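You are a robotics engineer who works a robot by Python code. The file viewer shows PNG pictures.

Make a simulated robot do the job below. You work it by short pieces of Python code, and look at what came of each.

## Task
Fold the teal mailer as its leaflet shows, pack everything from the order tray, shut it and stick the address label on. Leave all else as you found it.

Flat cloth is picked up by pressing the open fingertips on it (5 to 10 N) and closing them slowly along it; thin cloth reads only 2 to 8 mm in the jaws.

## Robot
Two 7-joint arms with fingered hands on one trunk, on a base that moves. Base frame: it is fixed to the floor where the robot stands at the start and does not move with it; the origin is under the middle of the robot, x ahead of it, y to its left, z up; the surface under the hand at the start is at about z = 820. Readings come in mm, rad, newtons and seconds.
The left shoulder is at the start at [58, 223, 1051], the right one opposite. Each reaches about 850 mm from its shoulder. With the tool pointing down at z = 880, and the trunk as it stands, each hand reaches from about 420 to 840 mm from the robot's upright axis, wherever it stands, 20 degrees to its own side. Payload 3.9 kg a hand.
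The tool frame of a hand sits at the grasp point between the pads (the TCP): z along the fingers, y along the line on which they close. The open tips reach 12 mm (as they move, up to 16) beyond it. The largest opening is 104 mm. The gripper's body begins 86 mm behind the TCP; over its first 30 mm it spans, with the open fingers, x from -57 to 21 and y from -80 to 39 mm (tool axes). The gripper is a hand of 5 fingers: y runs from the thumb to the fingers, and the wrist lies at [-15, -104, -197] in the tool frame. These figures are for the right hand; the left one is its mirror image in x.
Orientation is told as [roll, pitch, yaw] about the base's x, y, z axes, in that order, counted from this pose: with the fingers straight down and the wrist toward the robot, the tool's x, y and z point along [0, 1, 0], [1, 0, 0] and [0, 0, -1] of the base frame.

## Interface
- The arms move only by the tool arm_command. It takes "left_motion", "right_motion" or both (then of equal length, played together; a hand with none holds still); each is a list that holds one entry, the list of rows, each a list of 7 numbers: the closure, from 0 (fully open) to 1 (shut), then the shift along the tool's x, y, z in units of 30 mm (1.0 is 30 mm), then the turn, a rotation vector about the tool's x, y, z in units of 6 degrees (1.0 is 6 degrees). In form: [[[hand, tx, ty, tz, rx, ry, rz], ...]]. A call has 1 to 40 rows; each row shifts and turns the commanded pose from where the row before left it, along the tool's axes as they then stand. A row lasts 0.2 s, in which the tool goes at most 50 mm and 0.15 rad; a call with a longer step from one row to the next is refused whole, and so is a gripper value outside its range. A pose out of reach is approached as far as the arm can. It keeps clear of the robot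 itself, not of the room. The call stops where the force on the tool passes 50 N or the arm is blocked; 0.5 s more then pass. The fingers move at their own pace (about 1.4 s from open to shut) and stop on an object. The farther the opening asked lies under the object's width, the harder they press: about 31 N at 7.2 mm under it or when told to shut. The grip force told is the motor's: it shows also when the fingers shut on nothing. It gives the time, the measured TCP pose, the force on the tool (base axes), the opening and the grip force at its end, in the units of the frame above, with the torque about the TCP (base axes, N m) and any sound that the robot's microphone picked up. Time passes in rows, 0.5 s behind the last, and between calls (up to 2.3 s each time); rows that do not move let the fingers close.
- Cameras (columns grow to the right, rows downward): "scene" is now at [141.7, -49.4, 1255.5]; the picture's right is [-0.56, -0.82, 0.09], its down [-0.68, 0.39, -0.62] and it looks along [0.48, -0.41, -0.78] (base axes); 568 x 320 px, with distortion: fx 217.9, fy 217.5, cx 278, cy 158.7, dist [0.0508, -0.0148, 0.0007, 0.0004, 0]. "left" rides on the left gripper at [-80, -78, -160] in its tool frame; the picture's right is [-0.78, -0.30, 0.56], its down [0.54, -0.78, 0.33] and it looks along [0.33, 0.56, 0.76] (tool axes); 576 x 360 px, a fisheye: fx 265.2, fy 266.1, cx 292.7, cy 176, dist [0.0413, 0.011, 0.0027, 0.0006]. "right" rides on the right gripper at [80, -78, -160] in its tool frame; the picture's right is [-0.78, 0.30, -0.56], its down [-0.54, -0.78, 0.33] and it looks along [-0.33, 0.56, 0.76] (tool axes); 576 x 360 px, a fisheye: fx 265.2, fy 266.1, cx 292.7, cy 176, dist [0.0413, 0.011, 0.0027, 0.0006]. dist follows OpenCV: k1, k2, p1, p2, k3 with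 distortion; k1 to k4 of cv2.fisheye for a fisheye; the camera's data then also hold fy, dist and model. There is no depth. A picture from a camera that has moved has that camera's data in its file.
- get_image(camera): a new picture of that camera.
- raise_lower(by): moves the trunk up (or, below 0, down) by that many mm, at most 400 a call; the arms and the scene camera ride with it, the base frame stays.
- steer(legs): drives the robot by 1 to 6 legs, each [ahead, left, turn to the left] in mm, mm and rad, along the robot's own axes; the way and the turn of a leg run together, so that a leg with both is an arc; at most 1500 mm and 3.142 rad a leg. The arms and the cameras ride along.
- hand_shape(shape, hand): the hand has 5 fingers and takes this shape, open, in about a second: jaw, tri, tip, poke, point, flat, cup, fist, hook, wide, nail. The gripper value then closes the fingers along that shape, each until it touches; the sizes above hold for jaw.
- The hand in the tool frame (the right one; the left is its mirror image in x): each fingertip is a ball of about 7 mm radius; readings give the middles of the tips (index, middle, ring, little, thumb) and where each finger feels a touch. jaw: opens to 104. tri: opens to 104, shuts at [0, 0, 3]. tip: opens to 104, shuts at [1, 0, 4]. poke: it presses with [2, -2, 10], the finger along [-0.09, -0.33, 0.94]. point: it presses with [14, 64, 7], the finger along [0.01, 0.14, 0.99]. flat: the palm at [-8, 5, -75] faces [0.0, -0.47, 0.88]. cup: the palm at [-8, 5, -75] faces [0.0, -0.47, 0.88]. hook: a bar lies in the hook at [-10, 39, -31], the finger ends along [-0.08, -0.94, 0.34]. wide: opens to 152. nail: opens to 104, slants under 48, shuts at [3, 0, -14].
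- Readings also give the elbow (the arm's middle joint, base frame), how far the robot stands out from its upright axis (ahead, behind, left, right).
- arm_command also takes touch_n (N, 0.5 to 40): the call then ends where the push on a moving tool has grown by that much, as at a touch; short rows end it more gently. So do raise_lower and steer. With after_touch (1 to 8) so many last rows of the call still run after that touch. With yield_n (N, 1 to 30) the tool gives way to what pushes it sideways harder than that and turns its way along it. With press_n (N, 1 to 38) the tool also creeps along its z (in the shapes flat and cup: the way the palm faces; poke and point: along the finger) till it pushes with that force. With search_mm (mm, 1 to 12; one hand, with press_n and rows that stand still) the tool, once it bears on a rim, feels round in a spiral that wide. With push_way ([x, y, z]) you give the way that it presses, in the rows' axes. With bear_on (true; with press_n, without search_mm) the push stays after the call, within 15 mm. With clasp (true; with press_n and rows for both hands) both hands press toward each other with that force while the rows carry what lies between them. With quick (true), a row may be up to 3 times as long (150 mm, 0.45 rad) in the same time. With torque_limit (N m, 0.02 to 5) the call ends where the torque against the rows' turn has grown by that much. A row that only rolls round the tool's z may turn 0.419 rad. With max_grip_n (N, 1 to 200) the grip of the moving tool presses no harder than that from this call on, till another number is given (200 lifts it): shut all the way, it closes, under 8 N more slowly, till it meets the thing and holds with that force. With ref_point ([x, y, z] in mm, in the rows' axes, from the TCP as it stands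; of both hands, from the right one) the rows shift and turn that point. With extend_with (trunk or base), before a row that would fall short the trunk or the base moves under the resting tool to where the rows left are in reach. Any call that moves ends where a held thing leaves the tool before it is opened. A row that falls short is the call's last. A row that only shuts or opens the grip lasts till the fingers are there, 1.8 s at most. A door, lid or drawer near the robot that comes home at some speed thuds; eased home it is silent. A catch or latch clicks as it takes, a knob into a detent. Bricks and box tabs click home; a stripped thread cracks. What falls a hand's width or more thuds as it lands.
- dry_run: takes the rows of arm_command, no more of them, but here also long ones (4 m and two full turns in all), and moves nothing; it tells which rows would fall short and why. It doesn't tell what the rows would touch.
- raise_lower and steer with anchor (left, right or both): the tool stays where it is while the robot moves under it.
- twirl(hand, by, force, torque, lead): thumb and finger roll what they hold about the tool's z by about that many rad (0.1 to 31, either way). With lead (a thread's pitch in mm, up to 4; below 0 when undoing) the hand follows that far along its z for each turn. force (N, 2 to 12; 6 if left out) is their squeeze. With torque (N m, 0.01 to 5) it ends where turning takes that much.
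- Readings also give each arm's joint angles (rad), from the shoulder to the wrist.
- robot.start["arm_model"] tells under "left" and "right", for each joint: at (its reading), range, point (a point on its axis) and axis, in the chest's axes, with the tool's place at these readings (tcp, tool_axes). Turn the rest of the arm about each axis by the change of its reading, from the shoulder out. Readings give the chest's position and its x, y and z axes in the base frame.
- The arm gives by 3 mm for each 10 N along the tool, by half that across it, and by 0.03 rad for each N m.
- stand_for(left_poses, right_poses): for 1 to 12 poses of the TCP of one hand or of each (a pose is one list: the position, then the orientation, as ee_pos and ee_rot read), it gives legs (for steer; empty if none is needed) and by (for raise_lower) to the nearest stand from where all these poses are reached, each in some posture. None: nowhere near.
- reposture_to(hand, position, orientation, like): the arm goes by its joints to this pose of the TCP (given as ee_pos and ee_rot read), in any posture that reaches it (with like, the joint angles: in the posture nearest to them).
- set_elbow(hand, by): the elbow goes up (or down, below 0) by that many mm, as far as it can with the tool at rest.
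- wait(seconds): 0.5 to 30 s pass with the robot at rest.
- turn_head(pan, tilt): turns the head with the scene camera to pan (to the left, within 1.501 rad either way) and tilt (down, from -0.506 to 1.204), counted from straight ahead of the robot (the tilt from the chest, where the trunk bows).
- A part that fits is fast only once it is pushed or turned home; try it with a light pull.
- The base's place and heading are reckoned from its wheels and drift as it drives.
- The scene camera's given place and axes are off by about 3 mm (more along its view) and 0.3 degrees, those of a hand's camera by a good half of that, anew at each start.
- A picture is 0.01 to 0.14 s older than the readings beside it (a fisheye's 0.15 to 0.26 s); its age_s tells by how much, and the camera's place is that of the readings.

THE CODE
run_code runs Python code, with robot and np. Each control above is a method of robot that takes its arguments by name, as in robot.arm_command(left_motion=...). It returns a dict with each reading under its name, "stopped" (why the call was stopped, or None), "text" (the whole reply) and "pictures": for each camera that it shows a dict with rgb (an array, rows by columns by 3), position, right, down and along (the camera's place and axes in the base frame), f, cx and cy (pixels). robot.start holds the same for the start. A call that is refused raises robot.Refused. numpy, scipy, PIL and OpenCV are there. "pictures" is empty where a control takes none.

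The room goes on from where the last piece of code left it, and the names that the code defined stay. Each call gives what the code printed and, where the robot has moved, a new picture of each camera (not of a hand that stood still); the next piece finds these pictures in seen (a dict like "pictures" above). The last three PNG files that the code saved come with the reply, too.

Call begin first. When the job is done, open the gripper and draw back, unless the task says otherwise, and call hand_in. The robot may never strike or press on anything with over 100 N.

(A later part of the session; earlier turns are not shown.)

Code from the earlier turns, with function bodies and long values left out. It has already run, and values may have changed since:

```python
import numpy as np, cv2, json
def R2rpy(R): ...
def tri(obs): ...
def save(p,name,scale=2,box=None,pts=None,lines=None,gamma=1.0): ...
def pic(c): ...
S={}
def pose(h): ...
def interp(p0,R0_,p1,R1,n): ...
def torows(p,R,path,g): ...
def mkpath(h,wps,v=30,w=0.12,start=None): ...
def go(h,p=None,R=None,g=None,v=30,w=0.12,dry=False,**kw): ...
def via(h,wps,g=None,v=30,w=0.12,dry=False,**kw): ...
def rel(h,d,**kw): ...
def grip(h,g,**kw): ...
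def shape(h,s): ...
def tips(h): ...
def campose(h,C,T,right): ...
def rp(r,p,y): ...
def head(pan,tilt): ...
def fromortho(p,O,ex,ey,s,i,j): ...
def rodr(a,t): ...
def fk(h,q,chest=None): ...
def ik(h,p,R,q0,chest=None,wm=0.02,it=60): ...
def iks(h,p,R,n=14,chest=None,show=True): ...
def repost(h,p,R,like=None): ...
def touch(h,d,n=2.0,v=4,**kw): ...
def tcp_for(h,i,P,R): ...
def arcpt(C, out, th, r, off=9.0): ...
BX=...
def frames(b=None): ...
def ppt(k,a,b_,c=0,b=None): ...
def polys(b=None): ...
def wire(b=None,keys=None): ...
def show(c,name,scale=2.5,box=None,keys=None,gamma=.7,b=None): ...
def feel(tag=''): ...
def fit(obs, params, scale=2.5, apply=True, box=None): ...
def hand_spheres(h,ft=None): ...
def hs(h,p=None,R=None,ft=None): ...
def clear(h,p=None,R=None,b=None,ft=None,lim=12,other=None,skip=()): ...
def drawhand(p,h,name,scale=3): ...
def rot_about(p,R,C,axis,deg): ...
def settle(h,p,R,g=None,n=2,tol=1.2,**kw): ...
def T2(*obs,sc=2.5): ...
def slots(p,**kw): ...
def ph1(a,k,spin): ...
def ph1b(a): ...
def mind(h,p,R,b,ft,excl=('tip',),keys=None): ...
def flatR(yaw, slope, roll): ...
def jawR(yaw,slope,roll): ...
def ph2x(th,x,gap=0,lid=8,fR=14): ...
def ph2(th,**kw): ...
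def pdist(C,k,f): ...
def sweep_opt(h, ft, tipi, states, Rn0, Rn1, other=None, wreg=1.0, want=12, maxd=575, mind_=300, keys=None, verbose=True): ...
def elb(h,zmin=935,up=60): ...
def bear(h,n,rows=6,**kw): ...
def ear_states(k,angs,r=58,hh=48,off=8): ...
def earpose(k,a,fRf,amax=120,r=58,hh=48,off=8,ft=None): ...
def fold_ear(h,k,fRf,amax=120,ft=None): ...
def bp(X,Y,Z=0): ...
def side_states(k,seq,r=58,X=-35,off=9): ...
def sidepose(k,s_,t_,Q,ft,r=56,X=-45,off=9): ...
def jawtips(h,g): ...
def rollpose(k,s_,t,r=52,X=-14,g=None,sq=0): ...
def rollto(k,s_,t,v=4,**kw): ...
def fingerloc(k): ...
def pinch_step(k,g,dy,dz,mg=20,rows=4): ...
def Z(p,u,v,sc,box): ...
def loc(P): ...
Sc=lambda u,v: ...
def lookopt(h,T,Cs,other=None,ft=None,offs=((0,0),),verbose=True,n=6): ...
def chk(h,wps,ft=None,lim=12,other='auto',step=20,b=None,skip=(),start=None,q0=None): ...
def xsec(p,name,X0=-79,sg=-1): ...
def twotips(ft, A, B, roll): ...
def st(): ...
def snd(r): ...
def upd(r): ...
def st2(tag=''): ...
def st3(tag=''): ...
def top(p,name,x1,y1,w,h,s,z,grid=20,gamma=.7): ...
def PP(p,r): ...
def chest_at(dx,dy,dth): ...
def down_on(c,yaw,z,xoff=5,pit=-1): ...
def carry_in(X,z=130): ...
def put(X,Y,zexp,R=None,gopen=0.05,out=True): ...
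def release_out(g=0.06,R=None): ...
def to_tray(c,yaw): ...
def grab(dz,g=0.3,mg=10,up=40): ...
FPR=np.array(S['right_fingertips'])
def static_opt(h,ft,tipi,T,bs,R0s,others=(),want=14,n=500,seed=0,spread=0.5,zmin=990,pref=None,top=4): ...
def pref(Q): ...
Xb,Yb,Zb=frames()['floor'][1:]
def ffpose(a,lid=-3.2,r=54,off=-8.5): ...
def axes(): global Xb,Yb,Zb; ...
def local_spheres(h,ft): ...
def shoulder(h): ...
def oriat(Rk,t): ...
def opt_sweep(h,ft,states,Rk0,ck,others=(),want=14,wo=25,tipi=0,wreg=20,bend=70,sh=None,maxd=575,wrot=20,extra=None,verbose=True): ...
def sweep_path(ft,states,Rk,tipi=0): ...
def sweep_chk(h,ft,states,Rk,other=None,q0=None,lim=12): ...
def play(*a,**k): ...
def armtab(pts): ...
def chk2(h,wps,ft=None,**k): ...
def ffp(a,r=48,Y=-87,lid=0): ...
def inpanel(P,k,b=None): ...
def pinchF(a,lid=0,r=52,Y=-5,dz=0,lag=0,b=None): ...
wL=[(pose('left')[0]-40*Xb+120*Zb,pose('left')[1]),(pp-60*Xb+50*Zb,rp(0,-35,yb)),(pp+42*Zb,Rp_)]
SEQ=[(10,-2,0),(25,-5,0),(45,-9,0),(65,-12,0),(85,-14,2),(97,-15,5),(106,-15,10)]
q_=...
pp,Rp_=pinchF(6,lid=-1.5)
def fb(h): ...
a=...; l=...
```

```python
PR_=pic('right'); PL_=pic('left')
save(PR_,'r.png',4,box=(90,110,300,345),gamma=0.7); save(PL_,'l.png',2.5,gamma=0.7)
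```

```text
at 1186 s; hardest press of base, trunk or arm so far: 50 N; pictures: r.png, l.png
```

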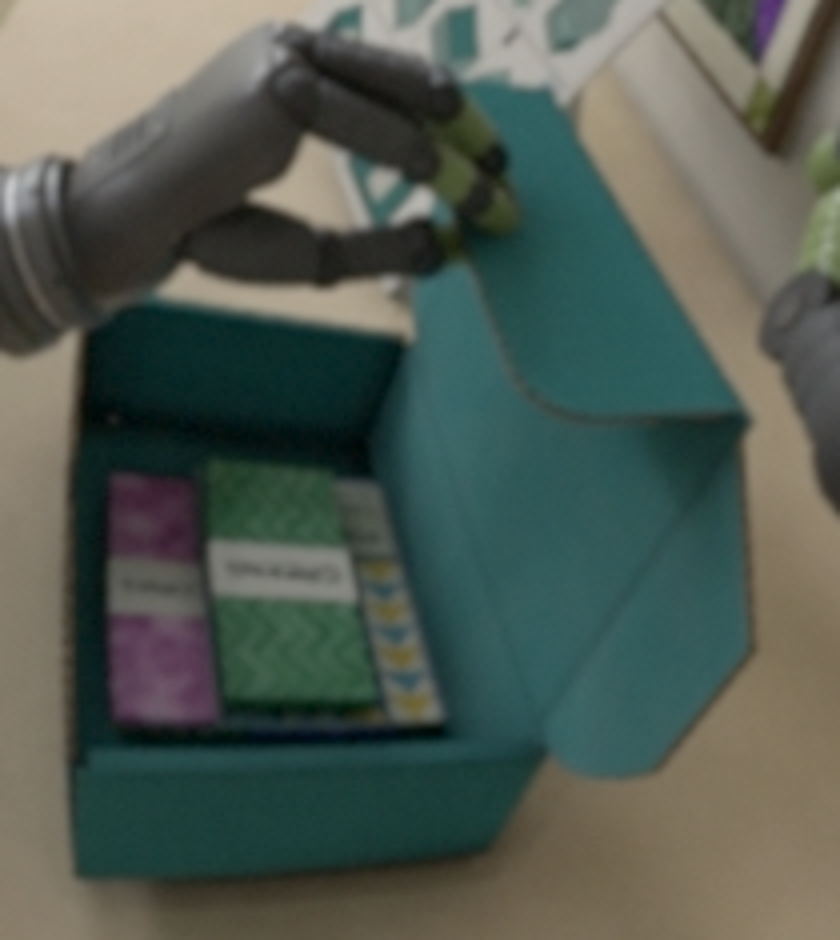

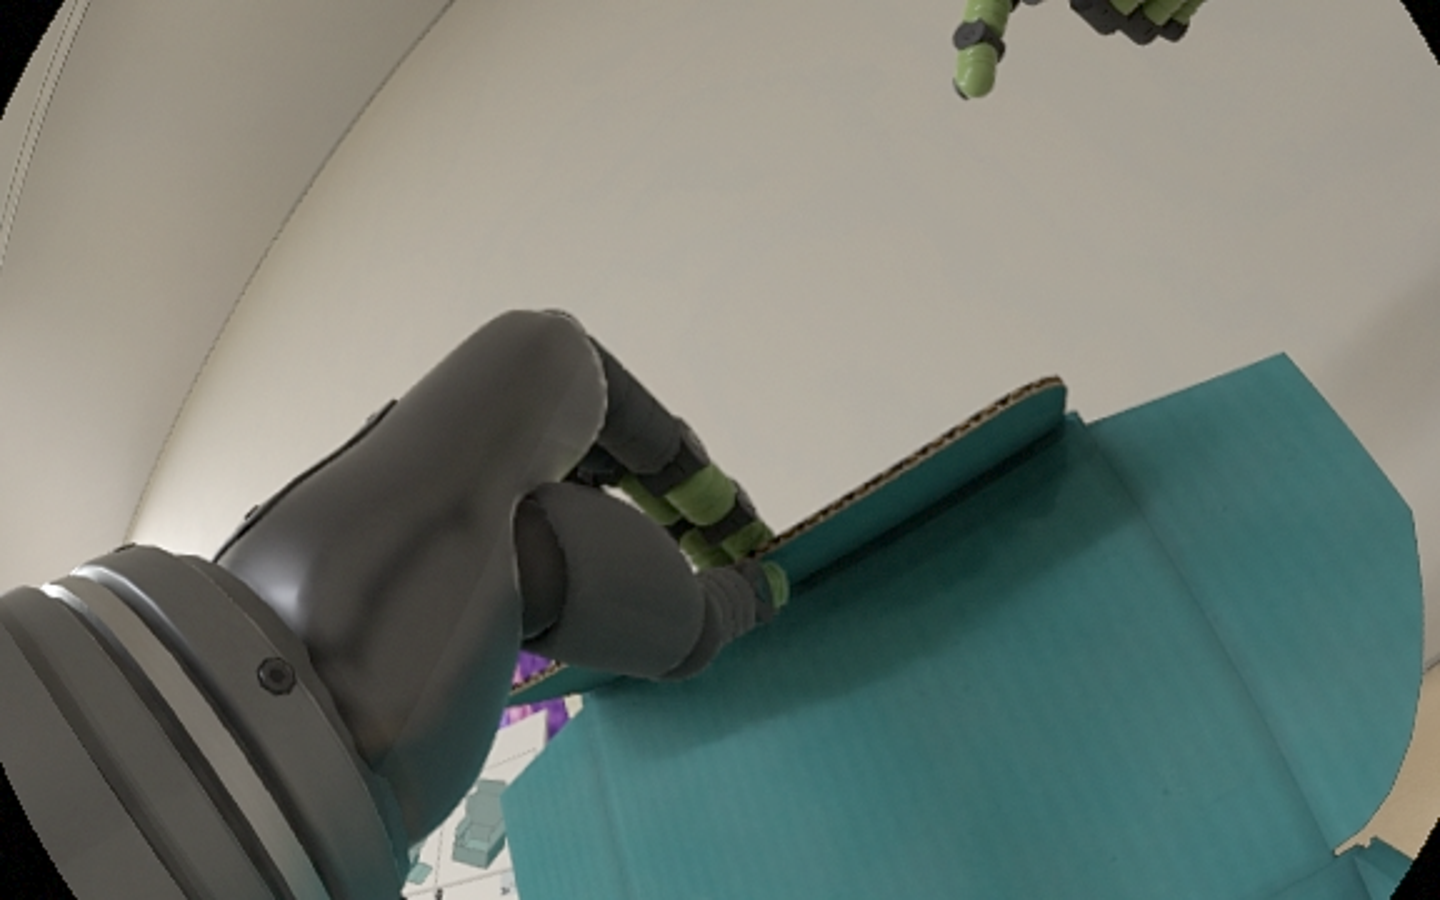

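```python
def cv(u,v,sc=4,o=(90,110)): return ((u/sc+o[0])*2,(v/sc+o[1])*2)
def c25(u,v): return (u*0.8,v*0.8)
BX.update(fF=105,lid=-15)
obs=[(PR_,'lid',(162,-114.5),[cv(750,420)]),(PR_,'fR',(66,128),[cv(753,650)]),(PR_,'fR',(66,70),[cv(660,770)]),(PR_,'F',(76,-123.5),[cv(77,765)]),
(PR_,'floor',(-82.5,-126),[cv(76,877)]),(PR_,'floor',(82.5,-126),[cv(487,850)]),(PR_,'fF',((0,-109),(55,-109)),[cv(600,417),cv(680,415)]),(PR_,'fF',((67,-96),(67,96)),[cv(480,300),cv(503,350)]),(PR_,'lid',(0,114.5),[cv(408,343)]),
(PL_,'lid',(162,-114.5),[c25(1075,412)]),(PL_,'fR',(66,128),[c25(1283,352)]),(PL_,'fR',(66,70),[c25(1412,512)]),(PL_,'lid',(0,-114.5),[c25(1335,855)]),(PL_,'fF',((67,-96),(67,96)),[c25(800,530),c25(900,468),c25(1000,407)]),(PL_,'fL',(66,128),[c25(502,790)])]
fit(obs,['x','y','yaw','lid','fF','fR','fL'],scale=2)
fit(obs,['x','y','yaw','lid','fF','fR','fL','pitch','roll','z'],scale=2,apply=False); axes()
show(PR_,'r.png',4,box=(90,110,300,345)); show(PL_,'l.png',2)
```

```text
{'x': 626.0, 'y': -59.5, 'yaw': -20.5, 'lid': -12.9, 'fF': 109.5, 'fR': 7.2, 'fL': 10.4} res px [0.2, 0.4, -0.0, 4.0, -2.5, 3.0, -5.1, 2.9, 0.5, 2.0, 1.1, 0.5, 0.5, -0.3, -2.1, -0.5, 2.8, 1.7, -4.0, -3.9, -0.8, 1.8, -3.7, -2.4, -2.6, 1.0, 0.6, 0.5, -0.7, 0.2, -1.4]
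{'x': 618.1, 'y': -60.9, 'yaw': -18.3, 'lid': -4.5, 'fF': 107.2, 'fR': 12.2, 'fL': 3.2, 'pitch': 6.8, 'roll': 0.2, 'z': 830.1} res px [0.8, 1.1, -1.0, 4.2, -2.2, 3.3, -0.7, 0.7, -1.6, 1.3, -0.5, 1.6, 2.0, 0.8, -1.2, -0.2, 1.4, 2.4, -3.2, -2.6, -0.3, 2.2, -3.4, -1.1, -2.9, -0.2, -0.3, 0.2, -0.4, -0.0, 0.7]
at 1186 s; hardest press of base, trunk or arm so far: 50 N; pictures: r.png, l.png
```

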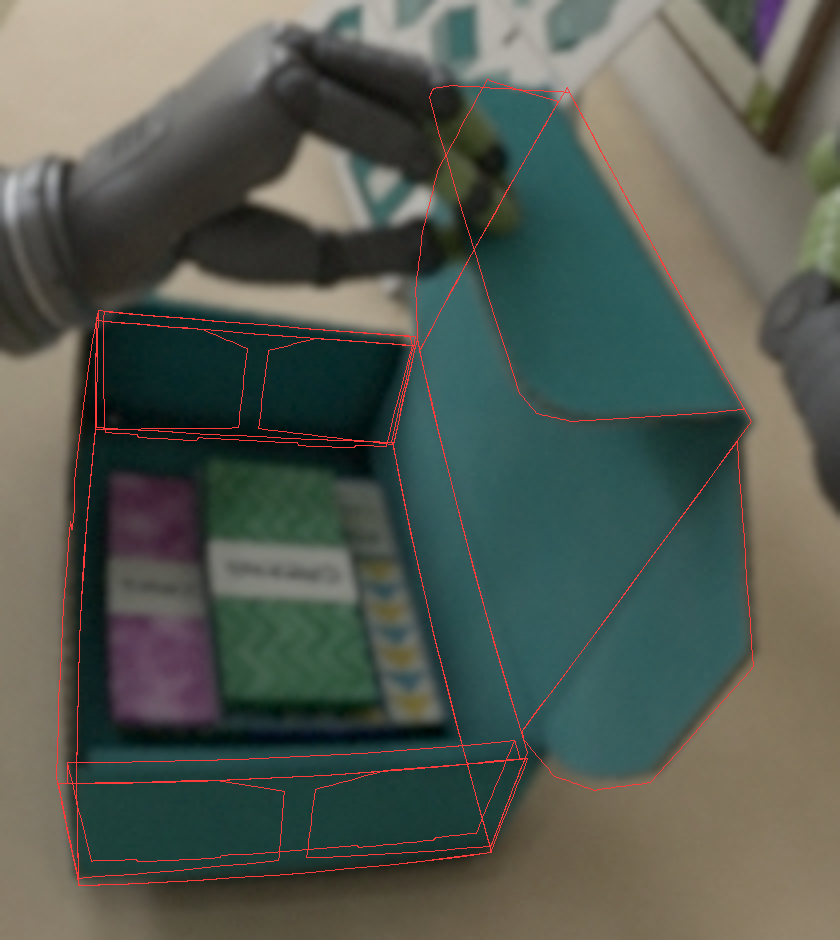

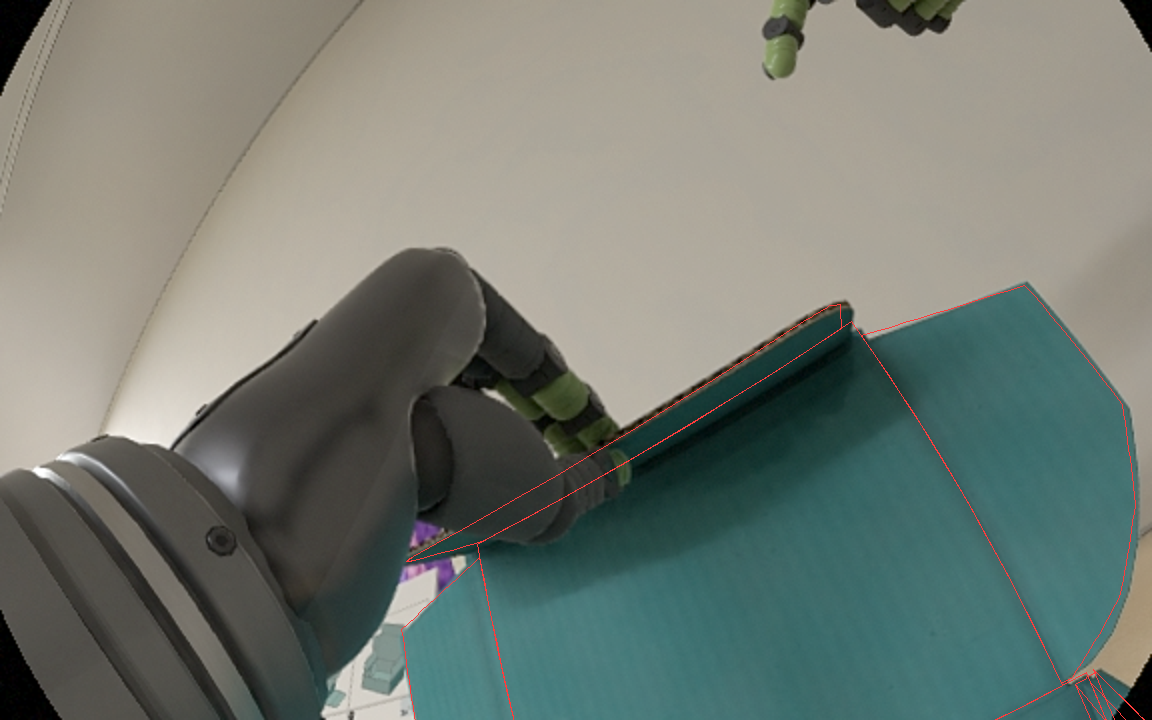

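```python
BX.update(x=617.6,y=-60.7,yaw=-18.6,lid=0,fR=11,fL=0,pitch=0,roll=0,z=821.5); axes(); yb=BX['yaw']
p_,R_=pose('left'); print(loc(p_+R_@np.array([0,0,3.5])), np.degrees(R2rpy(R_)))
for a,l,lg in ((98,-7,10),(88,-2,8),(74,0,2)):
    p_,R_=pinchF(a,l,lag=lg,Y=-3,r=53); print(loc(p_), clear('left',p_,R_,dict(BX,fF=a,lid=l),jawtips('left',0.95),40,hs('right',ft=FPR),('fF',)))
    r=via('left',[(p_,R_)],v=4,w=0.05,quiet=True); feel(a); print(fb('left'),S['left_ft_torque'])
show('right','r.png',4,box=(90,90,300,345),b=dict(BX,fF=a,lid=l))
```

```text
[ 65.2  -8.  229.1] [  0.74484513 -80.84434489 -20.85566374]
[ 45.8  -3.  236.4] 
98 L [-0.66, 0.08, 2.65] [0, 1, 2, 3, 4] R [-0.07, 0.22, -0.33] []
[-0.7 -0.1  2.6] [-0.06, -0.03, 0.03]
[ 31.9  -3.  242.3] 
88 L [0.38, 0.2, 1.24] [0, 1, 2, 3, 4] R [0.01, 0.18, 0.01] []
[0.3 0.3 1.2] [0.15, -0.07, 0.0]
[ 28.2  -3.  253.7] 
74 L [0.39, -0.09, 0.21] [0, 1, 2, 3, 4] R [-0.01, -0.01, 0.19] []
[0.4 0.  0.2] [0.23, -0.04, -0.07]
at 1192 s; hardest press of base, trunk or arm so far: 50 N; pictures: scene, left, r.png
```

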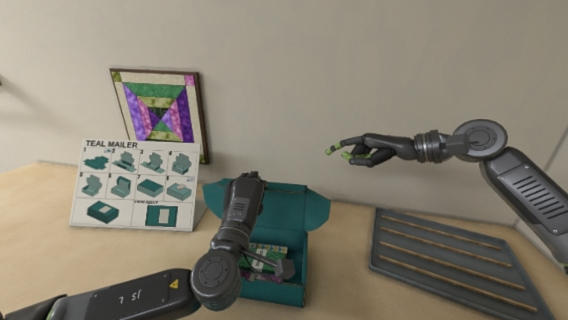

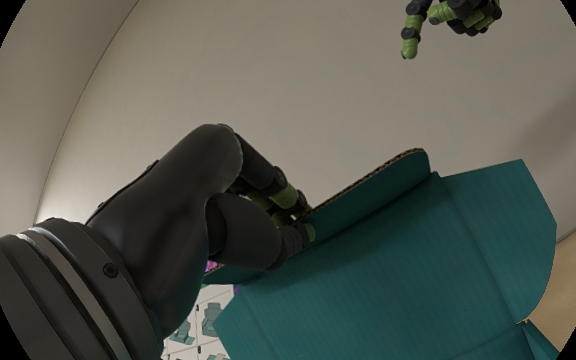

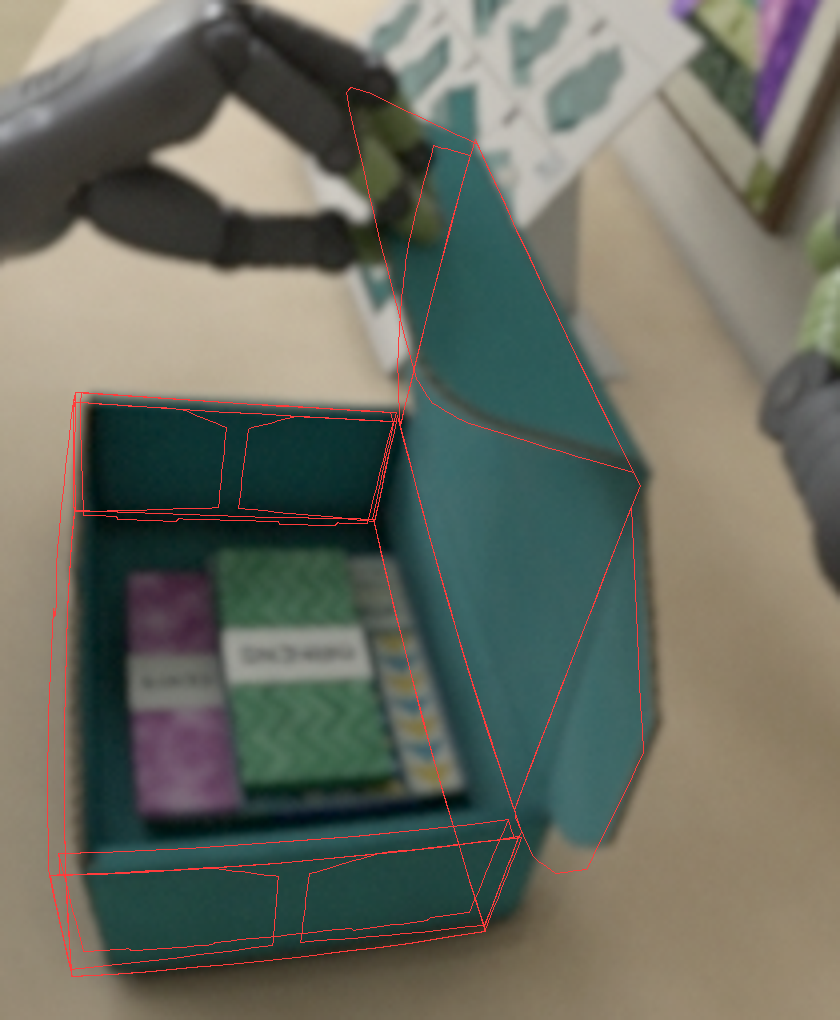

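```python
p_,R_=pose('left')
grip('left',0.9); grip('left',0.6); feel('open')
r=via('left',[(p_-45*R_[:,2],R_),(p_-80*R_[:,2]+60*Zb,rp(0,-50,yb))],v=12,quiet=True)
PR_=pic('right'); PL_=pic('left')
show(PR_,'r.png',4,box=(90,90,300,345),b=dict(BX,fF=73)); show(PL_,'l.png',2,b=dict(BX,fF=73))
```

```text
| left_mean force: [0.19, -0.31, -0.09]
  | right_mean force: [-0.09, -0.32, -0.08]
  | left joints allow a turn about the tool's z of: [3.491, -2.094]
  | hardest press of base, trunk or arm so far: 50 N
  | stops so far: 1
left [643.4, -71.9, 1075.1] rpy [-2.0, -72.3, -17.2] F [-0.6, -1.0, -0.2] w 10.3 g 0.1
  | left_mean force: [-0.04, 0.02, -0.03]
  | right_mean force: [0.03, 0.2, -0.09]
  | left joints allow a turn about the tool's z of: [3.491, -2.094]
  | hardest press of base, trunk or arm so far: 50 N
  | stops so far: 1
left [643.4, -71.9, 1075.1] rpy [-2.0, -72.3, -17.2] F [-0.4, 0.5, 0.5] w 40.2 g 0.0
open L [-0.21, 0.05, -0.22] [] R [0.32, -0.18, -0.14] []
at 1197 s; hardest press of base, trunk or arm so far: 50 N; pictures: scene, left, r.png, l.png
```

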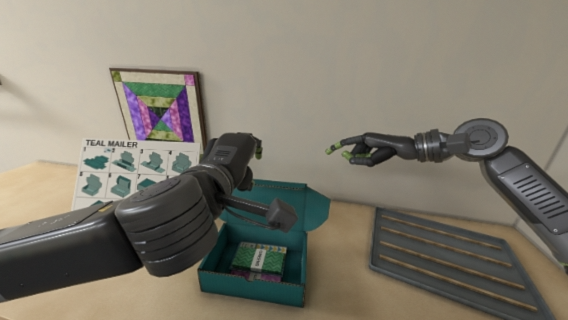

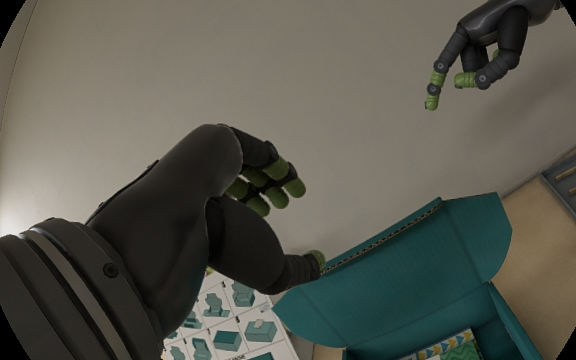

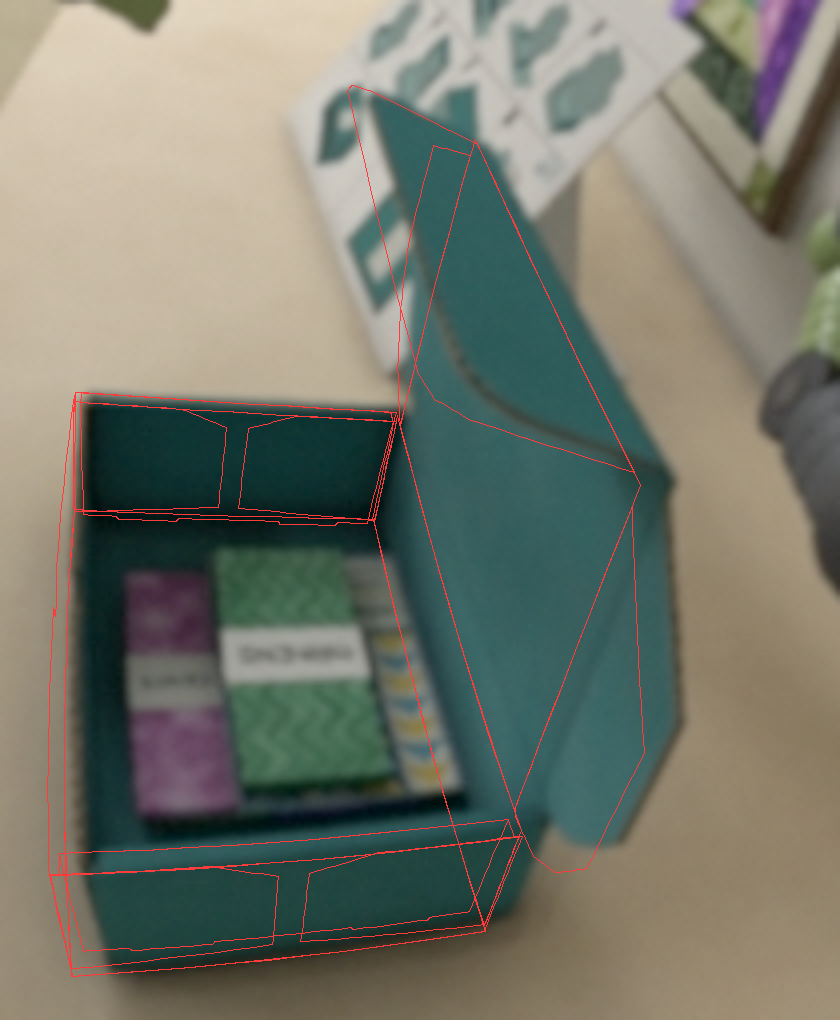

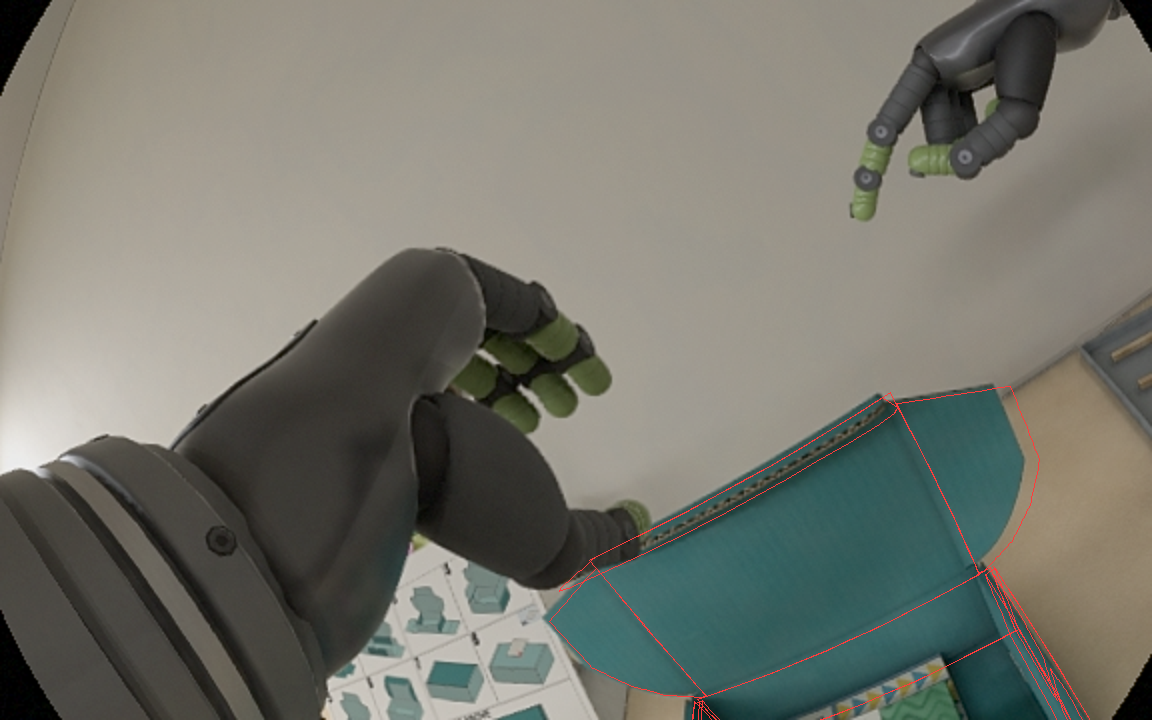

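```python
def cv(u,v,sc=4,o=(90,90)): return ((u/sc+o[0])*2,(v/sc+o[1])*2)
BX.update(fF=74)
obs=[(PR_,'lid',(162,-114.5),[cv(676,480)]),(PR_,'fR',(66,128),[cv(684,720)]),(PR_,'fR',(66,70),[cv(625,838)]),(PR_,'F',(76,-123.5),[cv(82,866)]),
(PR_,'floor',(-82.5,-126),[cv(110,968)]),(PR_,'floor',(82.5,-126),[cv(515,912)]),(PR_,'fF',((0,-109),(55,-109)),[cv(560,433),cv(620,455)]),(PR_,'fF',((67,-96),(67,96)),[cv(402,200),cv(440,315)]),(PR_,'lid',(0,114.5),[cv(408,412)]),(PR_,'F',(76,123.5),[cv(84,396)]),
(PL_,'lid',(162,-114.5),[(884,394)]),(PL_,'fR',(66,128),[(993,385)]),(PL_,'fR',(66,70),[(1025,460)]),(PL_,'lid',(0,-114.5),[(977,564)]),(PL_,'lid',(0,114.5),[(701,698)]),(PL_,'fF',((67,-96),(67,96)),[(680,529),(760,486),(850,433)]),(PL_,'fL',(66,128),[(544,617)])]
fit(obs,['x','y','yaw','lid','fF','fR','fL'],scale=2)
fit(obs,['x','y','yaw','lid','fF','fR','fL','pitch','roll','z'],scale=2,apply=False); axes(); yb=BX['yaw']
show(PR_,'r.png',4,box=(90,90,300,345)); show(PL_,'l.png',2)
shape('left','flat')
p_,R_=pose('left'); FFL=(tips('left')-p_)@R_; print(FFL.round(1)); print(((FFL-np.array([8,5,-75]))@np.array([0,-.47,.88])).round(1),((FFL-np.array([8,5,-75]))@np.array([0,.88,.47])).round(1))
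```

```text
{'x': 626.4, 'y': -61.1, 'yaw': -16.9, 'lid': -0.5, 'fF': 74.6, 'fR': 12.4, 'fL': -1.2} res px [-0.2, -1.6, -0.4, 2.6, -1.2, 2.3, 0.9, 0.2, -1.5, 1.4, -1.4, 1.0, -0.6, -1.7, 1.0, 0.3, -0.1, 2.1, -0.1, -0.1, -3.3, -1.8, 0.2, -0.7, -0.6, -2.2, -4.9, 1.9, 0.6, -2.1, 0.3, -0.0, -0.4, 1.5, 0.7]
{'x': 627.9, 'y': -59.8, 'yaw': -17.1, 'lid': -1.8, 'fF': 74.9, 'fR': 11.6, 'fL': 0.1, 'pitch': -1.0, 'roll': 0.4, 'z': 820.1} res px [-0.2, -1.0, -0.1, 3.2, -1.1, 2.5, 0.6, 0.7, -1.0, 1.2, -1.4, 0.4, -0.1, -1.2, 0.6, 0.2, -0.0, 1.6, -0.0, 0.3, -3.0, -1.5, 0.2, -0.2, -0.7, -1.7, -5.1, 2.7, -0.1, -2.2, -0.0, -0.1, -0.1, 0.9, 0.4]
[[-11.2  91.6 -18.7]
 [ 10.5 104.1 -16.9]
 [ 32.3  90.7 -17. ]
 [ 53.5  70.  -30.1]
 [-45.8  53.8 -47.3]]
[ 8.8  4.6 10.8  9.   1.4] [102.7 114.5 102.7  78.3  56. ]
at 1198 s; hardest press of base, trunk or arm so far: 50 N; pictures: scene, left, r.png, l.png
```

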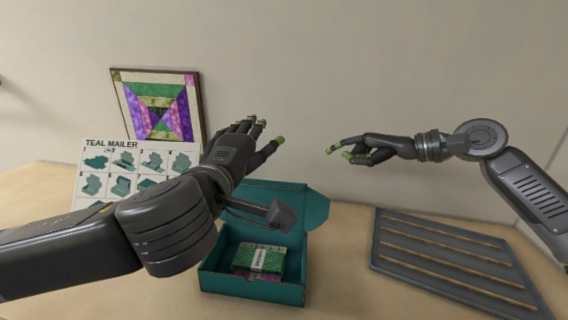

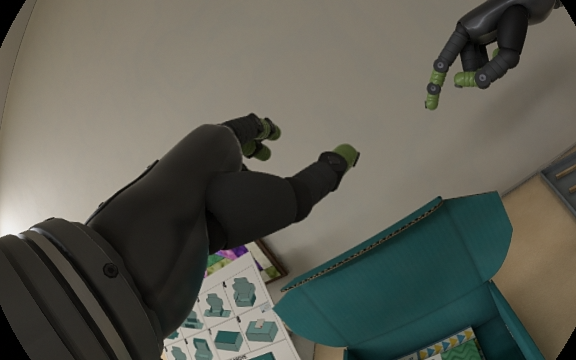

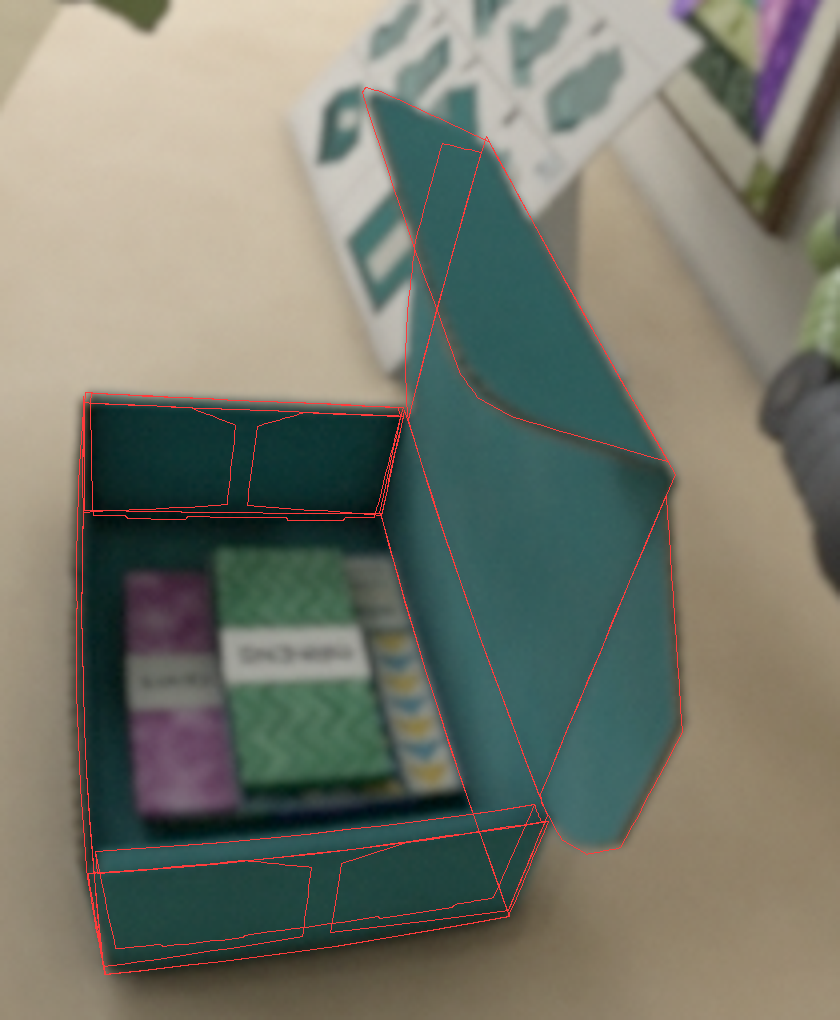

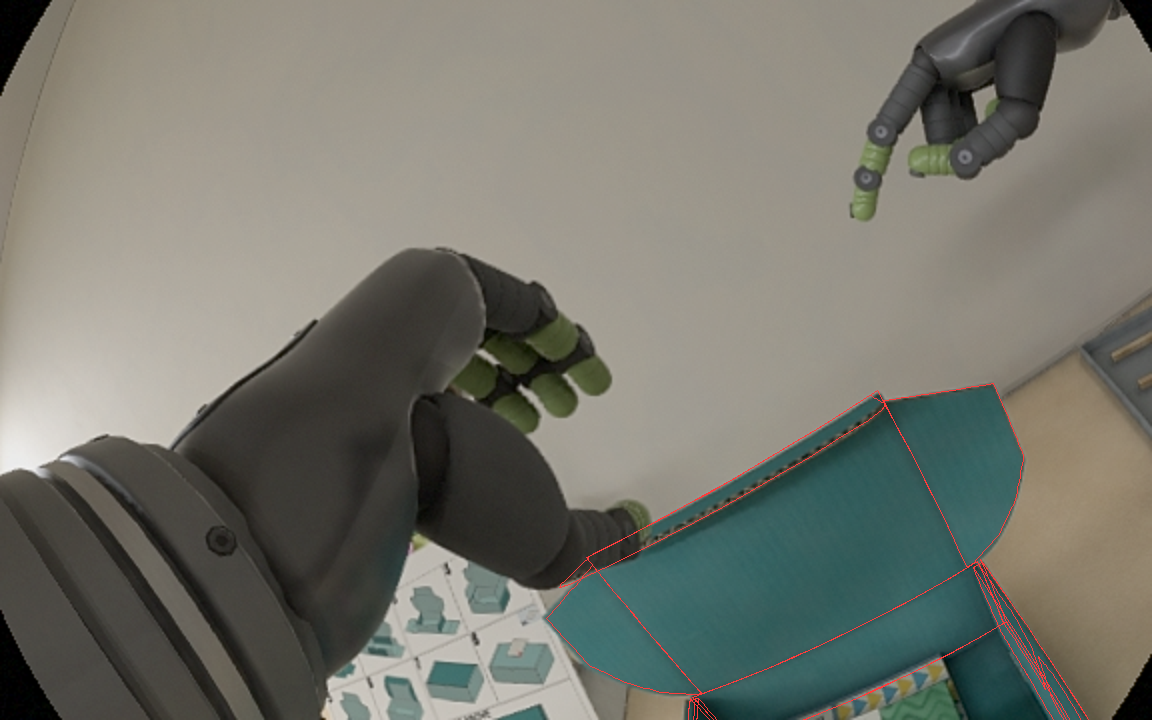

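```python
def holdpose(h,Y,s=52,pitch=-35,dz=0,yawoff=0):
    R=rp(0,pitch,BX['yaw']+yawoff); sx=8 if h=='left' else -8
    c=np.array([sx,5,-75.])+s*np.array([0,.88,.47])+5*np.array([0,-.47,.88])
    return ppt('lid',163,Y,0)-R@c+np.array([0,0,dz]),R
pH,RH=holdpose('left',-20)
wL=[(holdpose('left',-20,dz=75)[0]-40*Xb,RH),holdpose('left',-20,dz=45)]
chk2('left',wL,FFL,lim=15)
othL=hs('left',pH,RH,FFL)
bsR=[dict(BX,fF=97,fR=a) for a in (10,30,50,70,90,110,128)]
stR=[(b,ppt('fR',53,98,-8.3,b)) for b in bsR]
best=None
for Ra,Rb_ in ((rp(0,-50,yb+100),rp(0,-55,yb+55)),(rp(25,-35,yb+60),rp(0,-55,yb+55)),(rp(0,-10,yb+60),rp(0,-45,yb+70))):
    Rk,c_=opt_sweep('right',FPR,stR,[Ra,oriat([Ra,Rb_],.5),Rb_],'fR',others=[othL[:2]],want=14,wo=30,bend=75)
    if best is None or c_<best[1]: best=(Rk,c_)
RkR=best[0]
sweep_chk('right',FPR,stR,RkR,othL,lim=18)
```

```text
8 [ 673. -105. 1050.] ik 0 fF:thumb 7
   9 [ 686. -108. 1040.] ik 0 fF:thumb -1
n 10 ik worst 0.0 margin 0.43 elbow zmin 1088 end elbow [ 414.  249. 1088.]
   arm-table clearance min 227
cost 13 [[23.0, -41.0, 33.0], [10.0, -49.0, 40.0], [5.0, -52.0, 39.0]]
cost 3 [[25.0, -36.0, 31.0], [16.0, -44.0, 35.0], [9.0, -49.0, 35.0]]
cost 6 [[19.0, -15.0, 32.0], [9.0, -26.0, 41.0], [5.0, -36.0, 46.0]]
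[ 623. -281.  955.] ik 0 mg 0.94 elb [ 227. -501.  940.] [ 0.7  0.9 -0.3  1.6  1.9 -0.9 -0.5] fR:tip0 0,f0 2
[ 608. -273.  953.] ik 0 mg 0.85 elb [ 214. -488.  912.] [ 0.6  0.8 -0.2  1.7  1.8 -0.9 -0.5] fR:tip0 0,f0 5
[ 598. -259.  952.] ik 0 mg 0.76 elb [ 205. -475.  891.] [ 0.5  0.8 -0.1  1.8  1.7 -0.9 -0.5] fR:tip0 0,f0 7
[ 593. -242.  951.] ik 0 mg 0.69 elb [ 199. -462.  876.] [ 0.5  0.7 -0.   1.8  1.6 -0.9 -0.5] fR:tip0 0,f0 9
[ 593. -223.  950.] ik 0 mg 0.63 elb [ 197. -451.  865.] [ 0.4  0.7 -0.1  1.9  1.5 -0.8 -0.5] fR:tip0 0,f0 11
[ 600. -204.  949.] ik 0 mg 0.61 elb [ 201. -441.  858.] [ 0.5  0.6 -0.1  1.9  1.4 -0.8 -0.4] fR:tip0 0,f0 11
[ 611. -190.  948.] ik 0 mg 0.61 elb [ 207. -430.  852.] [ 0.5  0.6 -0.1  1.9  1.4 -0.7 -0.4] fR:tip0 0,f0 11 | other:f0-thumb 38
at 1198 s; hardest press of base, trunk or arm so far: 50 N; pictures: none, as the robot has not moved
```

```python
RkR,c_=opt_sweep('right',FPR,stR,[rp(19,-15,32),rp(9,-24,41),rp(5,-30,46)],'fR',others=[othL[:2]],want=14,wo=30,bend=80,wreg=60)
sweep_chk('right',FPR,stR,RkR,othL,lim=18)
q_=np.array(S['right_joint angles'])
for p_,R_ in sweep_path(FPR,stR,RkR):
    q_,e_,mg_,pts_=ik('right',p_,R_,q_,it=60); print(round(armtab(pts_)),end=' ')
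r=via('left',[wL[0],holdpose('left',-20,dz=60)],v=15)
show('right','r.png',4,box=(60,40,300,280))
```

```text
cost 1 [[19.0, -16.0, 34.0], [11.0, -23.0, 40.0], [7.0, -28.0, 44.0]]
[ 615. -290.  975.] ik 0 mg 0.90 elb [ 261. -518. 1019.] [ 1.1  1.  -0.7  1.5  1.8 -1.1 -0.2] fR:tip0 0,f0 3,tip4 15
[ 601. -282.  973.] ik 0 mg 0.88 elb [ 246. -524. 1011.] [ 1.1  1.  -0.7  1.6  1.8 -1.1 -0.2] fR:tip0 0,f0 5
[ 591. -269.  971.] ik 0 mg 0.79 elb [ 236. -527. 1003.] [ 1.   1.1 -0.6  1.7  1.7 -1.  -0.2] fR:tip0 0,f0 6
[ 586. -253.  970.] ik 0 mg 0.72 elb [ 233. -525.  995.] [ 0.9  1.  -0.6  1.8  1.7 -1.  -0.2] fR:tip0 0,f0 6
[ 587. -235.  968.] ik 0 mg 0.69 elb [ 238. -519.  986.] [ 0.9  1.  -0.6  1.8  1.6 -0.9 -0.2] fR:tip0 0,f0 7
[ 595. -217.  967.] ik 0 mg 0.69 elb [ 248. -510.  977.] [ 0.9  1.  -0.6  1.8  1.6 -0.9 -0.2] fR:tip0 0,f0 7
[ 606. -204.  966.] ik 0 mg 0.72 elb [ 259. -499.  969.] [ 0.9  0.9 -0.6  1.8  1.5 -0.9 -0.2] fF:f0 16 | fR:tip0 0,f0 6 | other:f0-thumb 33
151 144 137 130 121 112 103   | left joints allow a turn about the tool's z of: [2.094, -1.745]
  | hardest press of base, trunk or arm so far: 50 N
  | stops so far: 1
left [685.9, -108.2, 1055.0] rpy [-0.1, -34.7, -16.8] F [-0.5, 0.3, 0.2] w 0.0 g 0.1
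at 1201 s; hardest press of base, trunk or arm so far: 50 N; pictures: scene, left, r.png
```

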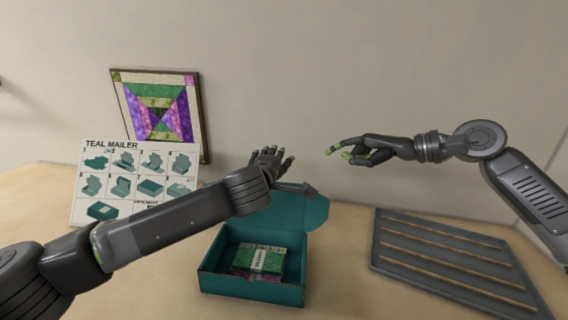

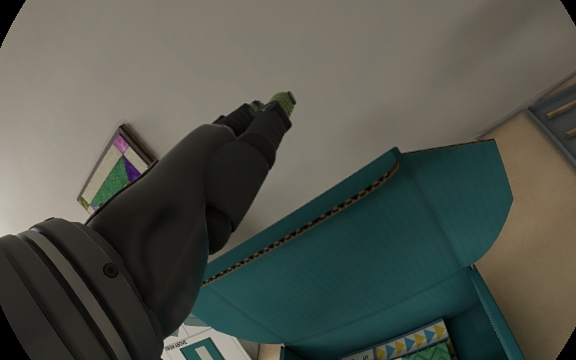

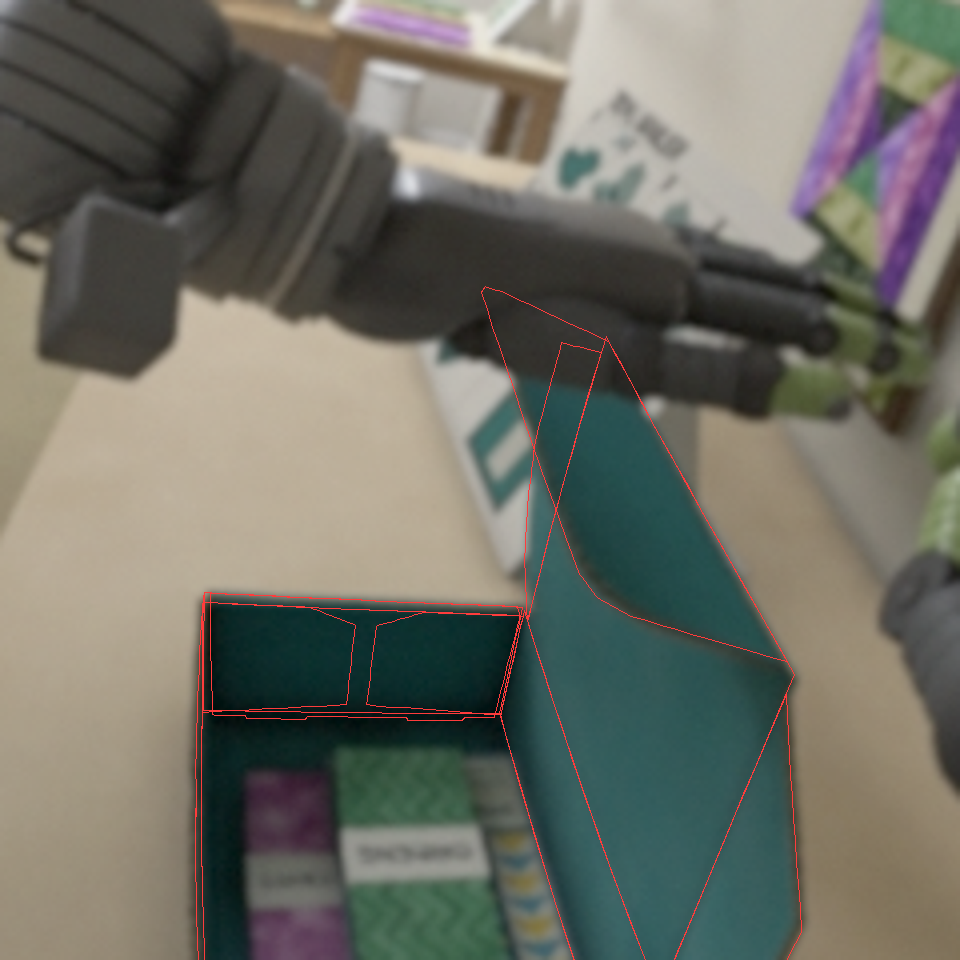

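```python
r=go('left',*holdpose('left',-20,dz=14),v=8,quiet=True); feel('14'); print(fb('left'))
r=touch('left',np.array([0,0,-24.]),n=4,v=2); feel('touch'); print(fb('left'),S['left_touch'])
print('dz',(pose('left')[0]-pH).round(1))
show('right','r.png',3,box=(60,60,330,350),b=dict(BX,fF=95))
```

```text
14 L [-0.73, -0.16, 1.22] [4] R [-0.11, -0.34, 0.06] []
[-0.7 -0.4  1.2]
STOPPED: stopped in row 10 (left hand): the force on the tool changed by as much as was asked; the commanded pose now lies on the row's line, as far along as the tool got
  | left_touch: [-, -, -, -, [-25.5, 3.7, -66.2]]
  | left joints allow a turn about the tool's z of: [0.873, -1.92]
  | hardest press of base, trunk or arm so far: 50 N
  | stops so far: 1
  | stopped in row 10 (left hand): the force on the tool changed by as much as was asked; the commanded pose now lies on the row's line, as far along as the tool got
left [685.3, -107.9, 995.2] rpy [-0.7, -35.1, -16.4] F [-1.3, 1.0, 2.0] w 0.0 g 0.1
touch L [-0.78, -0.05, 3.34] [4] R [0.56, -0.15, -0.38] []
[-0.7 -0.3  3.3] [None, None, None, None, [-25.4, 25.6, -62.6]]
dz [-2.3 -0.9 -0.8]
at 1206 s; hardest press of base, trunk or arm so far: 50 N; pictures: scene, left, r.png
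```

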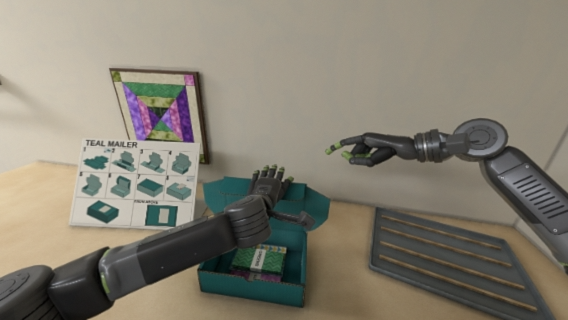

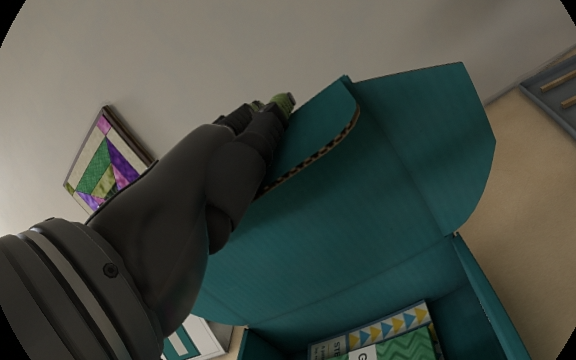

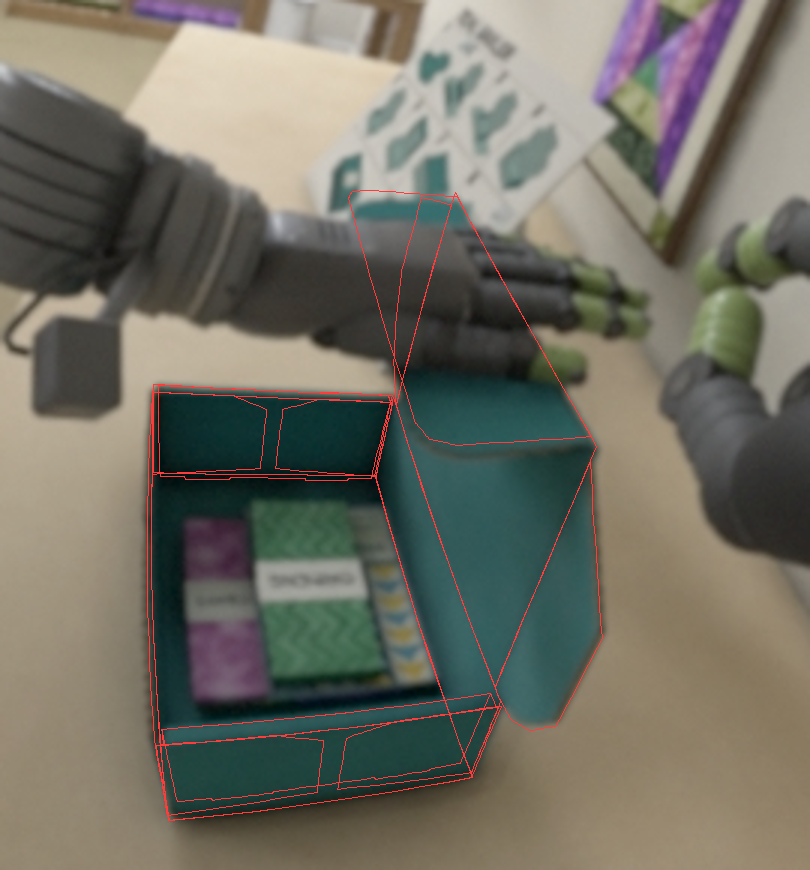

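```python
p_,R_=pose('left')
r=bear('left',16,rows=8,push_way=(R_.T@np.array([0,0,-1.])).tolist()); feel('bear'); print(fb('left'),S['left_touch'],(pose('left')[0]-pH).round(1))
show('right','r.png',3,box=(60,60,330,350),b=dict(BX,fF=102))
```

```text
| left_mean force: [-0.67, 0.38, 11.88]
  | left_still pressing with: 16
  | left_touch: [-, -, -, -, [-38.5, 49.8, -46.1]]
  | right_mean force: [-0.19, 0.13, -0.22]
  | left joints allow a turn about the tool's z of: [0.873, -1.92]
  | hardest press of base, trunk or arm so far: 50 N
  | stops so far: 1
left [684.1, -109.9, 990.4] rpy [-1.7, -35.9, -16.2] F [0.5, 0.3, 16.6] w 0.0 g 0.0
bear L [-1.43, -0.49, 16.2] [4] R [-0.22, 0.04, 0.15] []
[-1.2 -0.9 16.2] [None, None, None, None, [-37.4, 51.8, -46.0]] [-2.5 -2.3 -5.9]
at 1209 s; hardest press of base, trunk or arm so far: 50 N; pictures: scene, left, r.png
```

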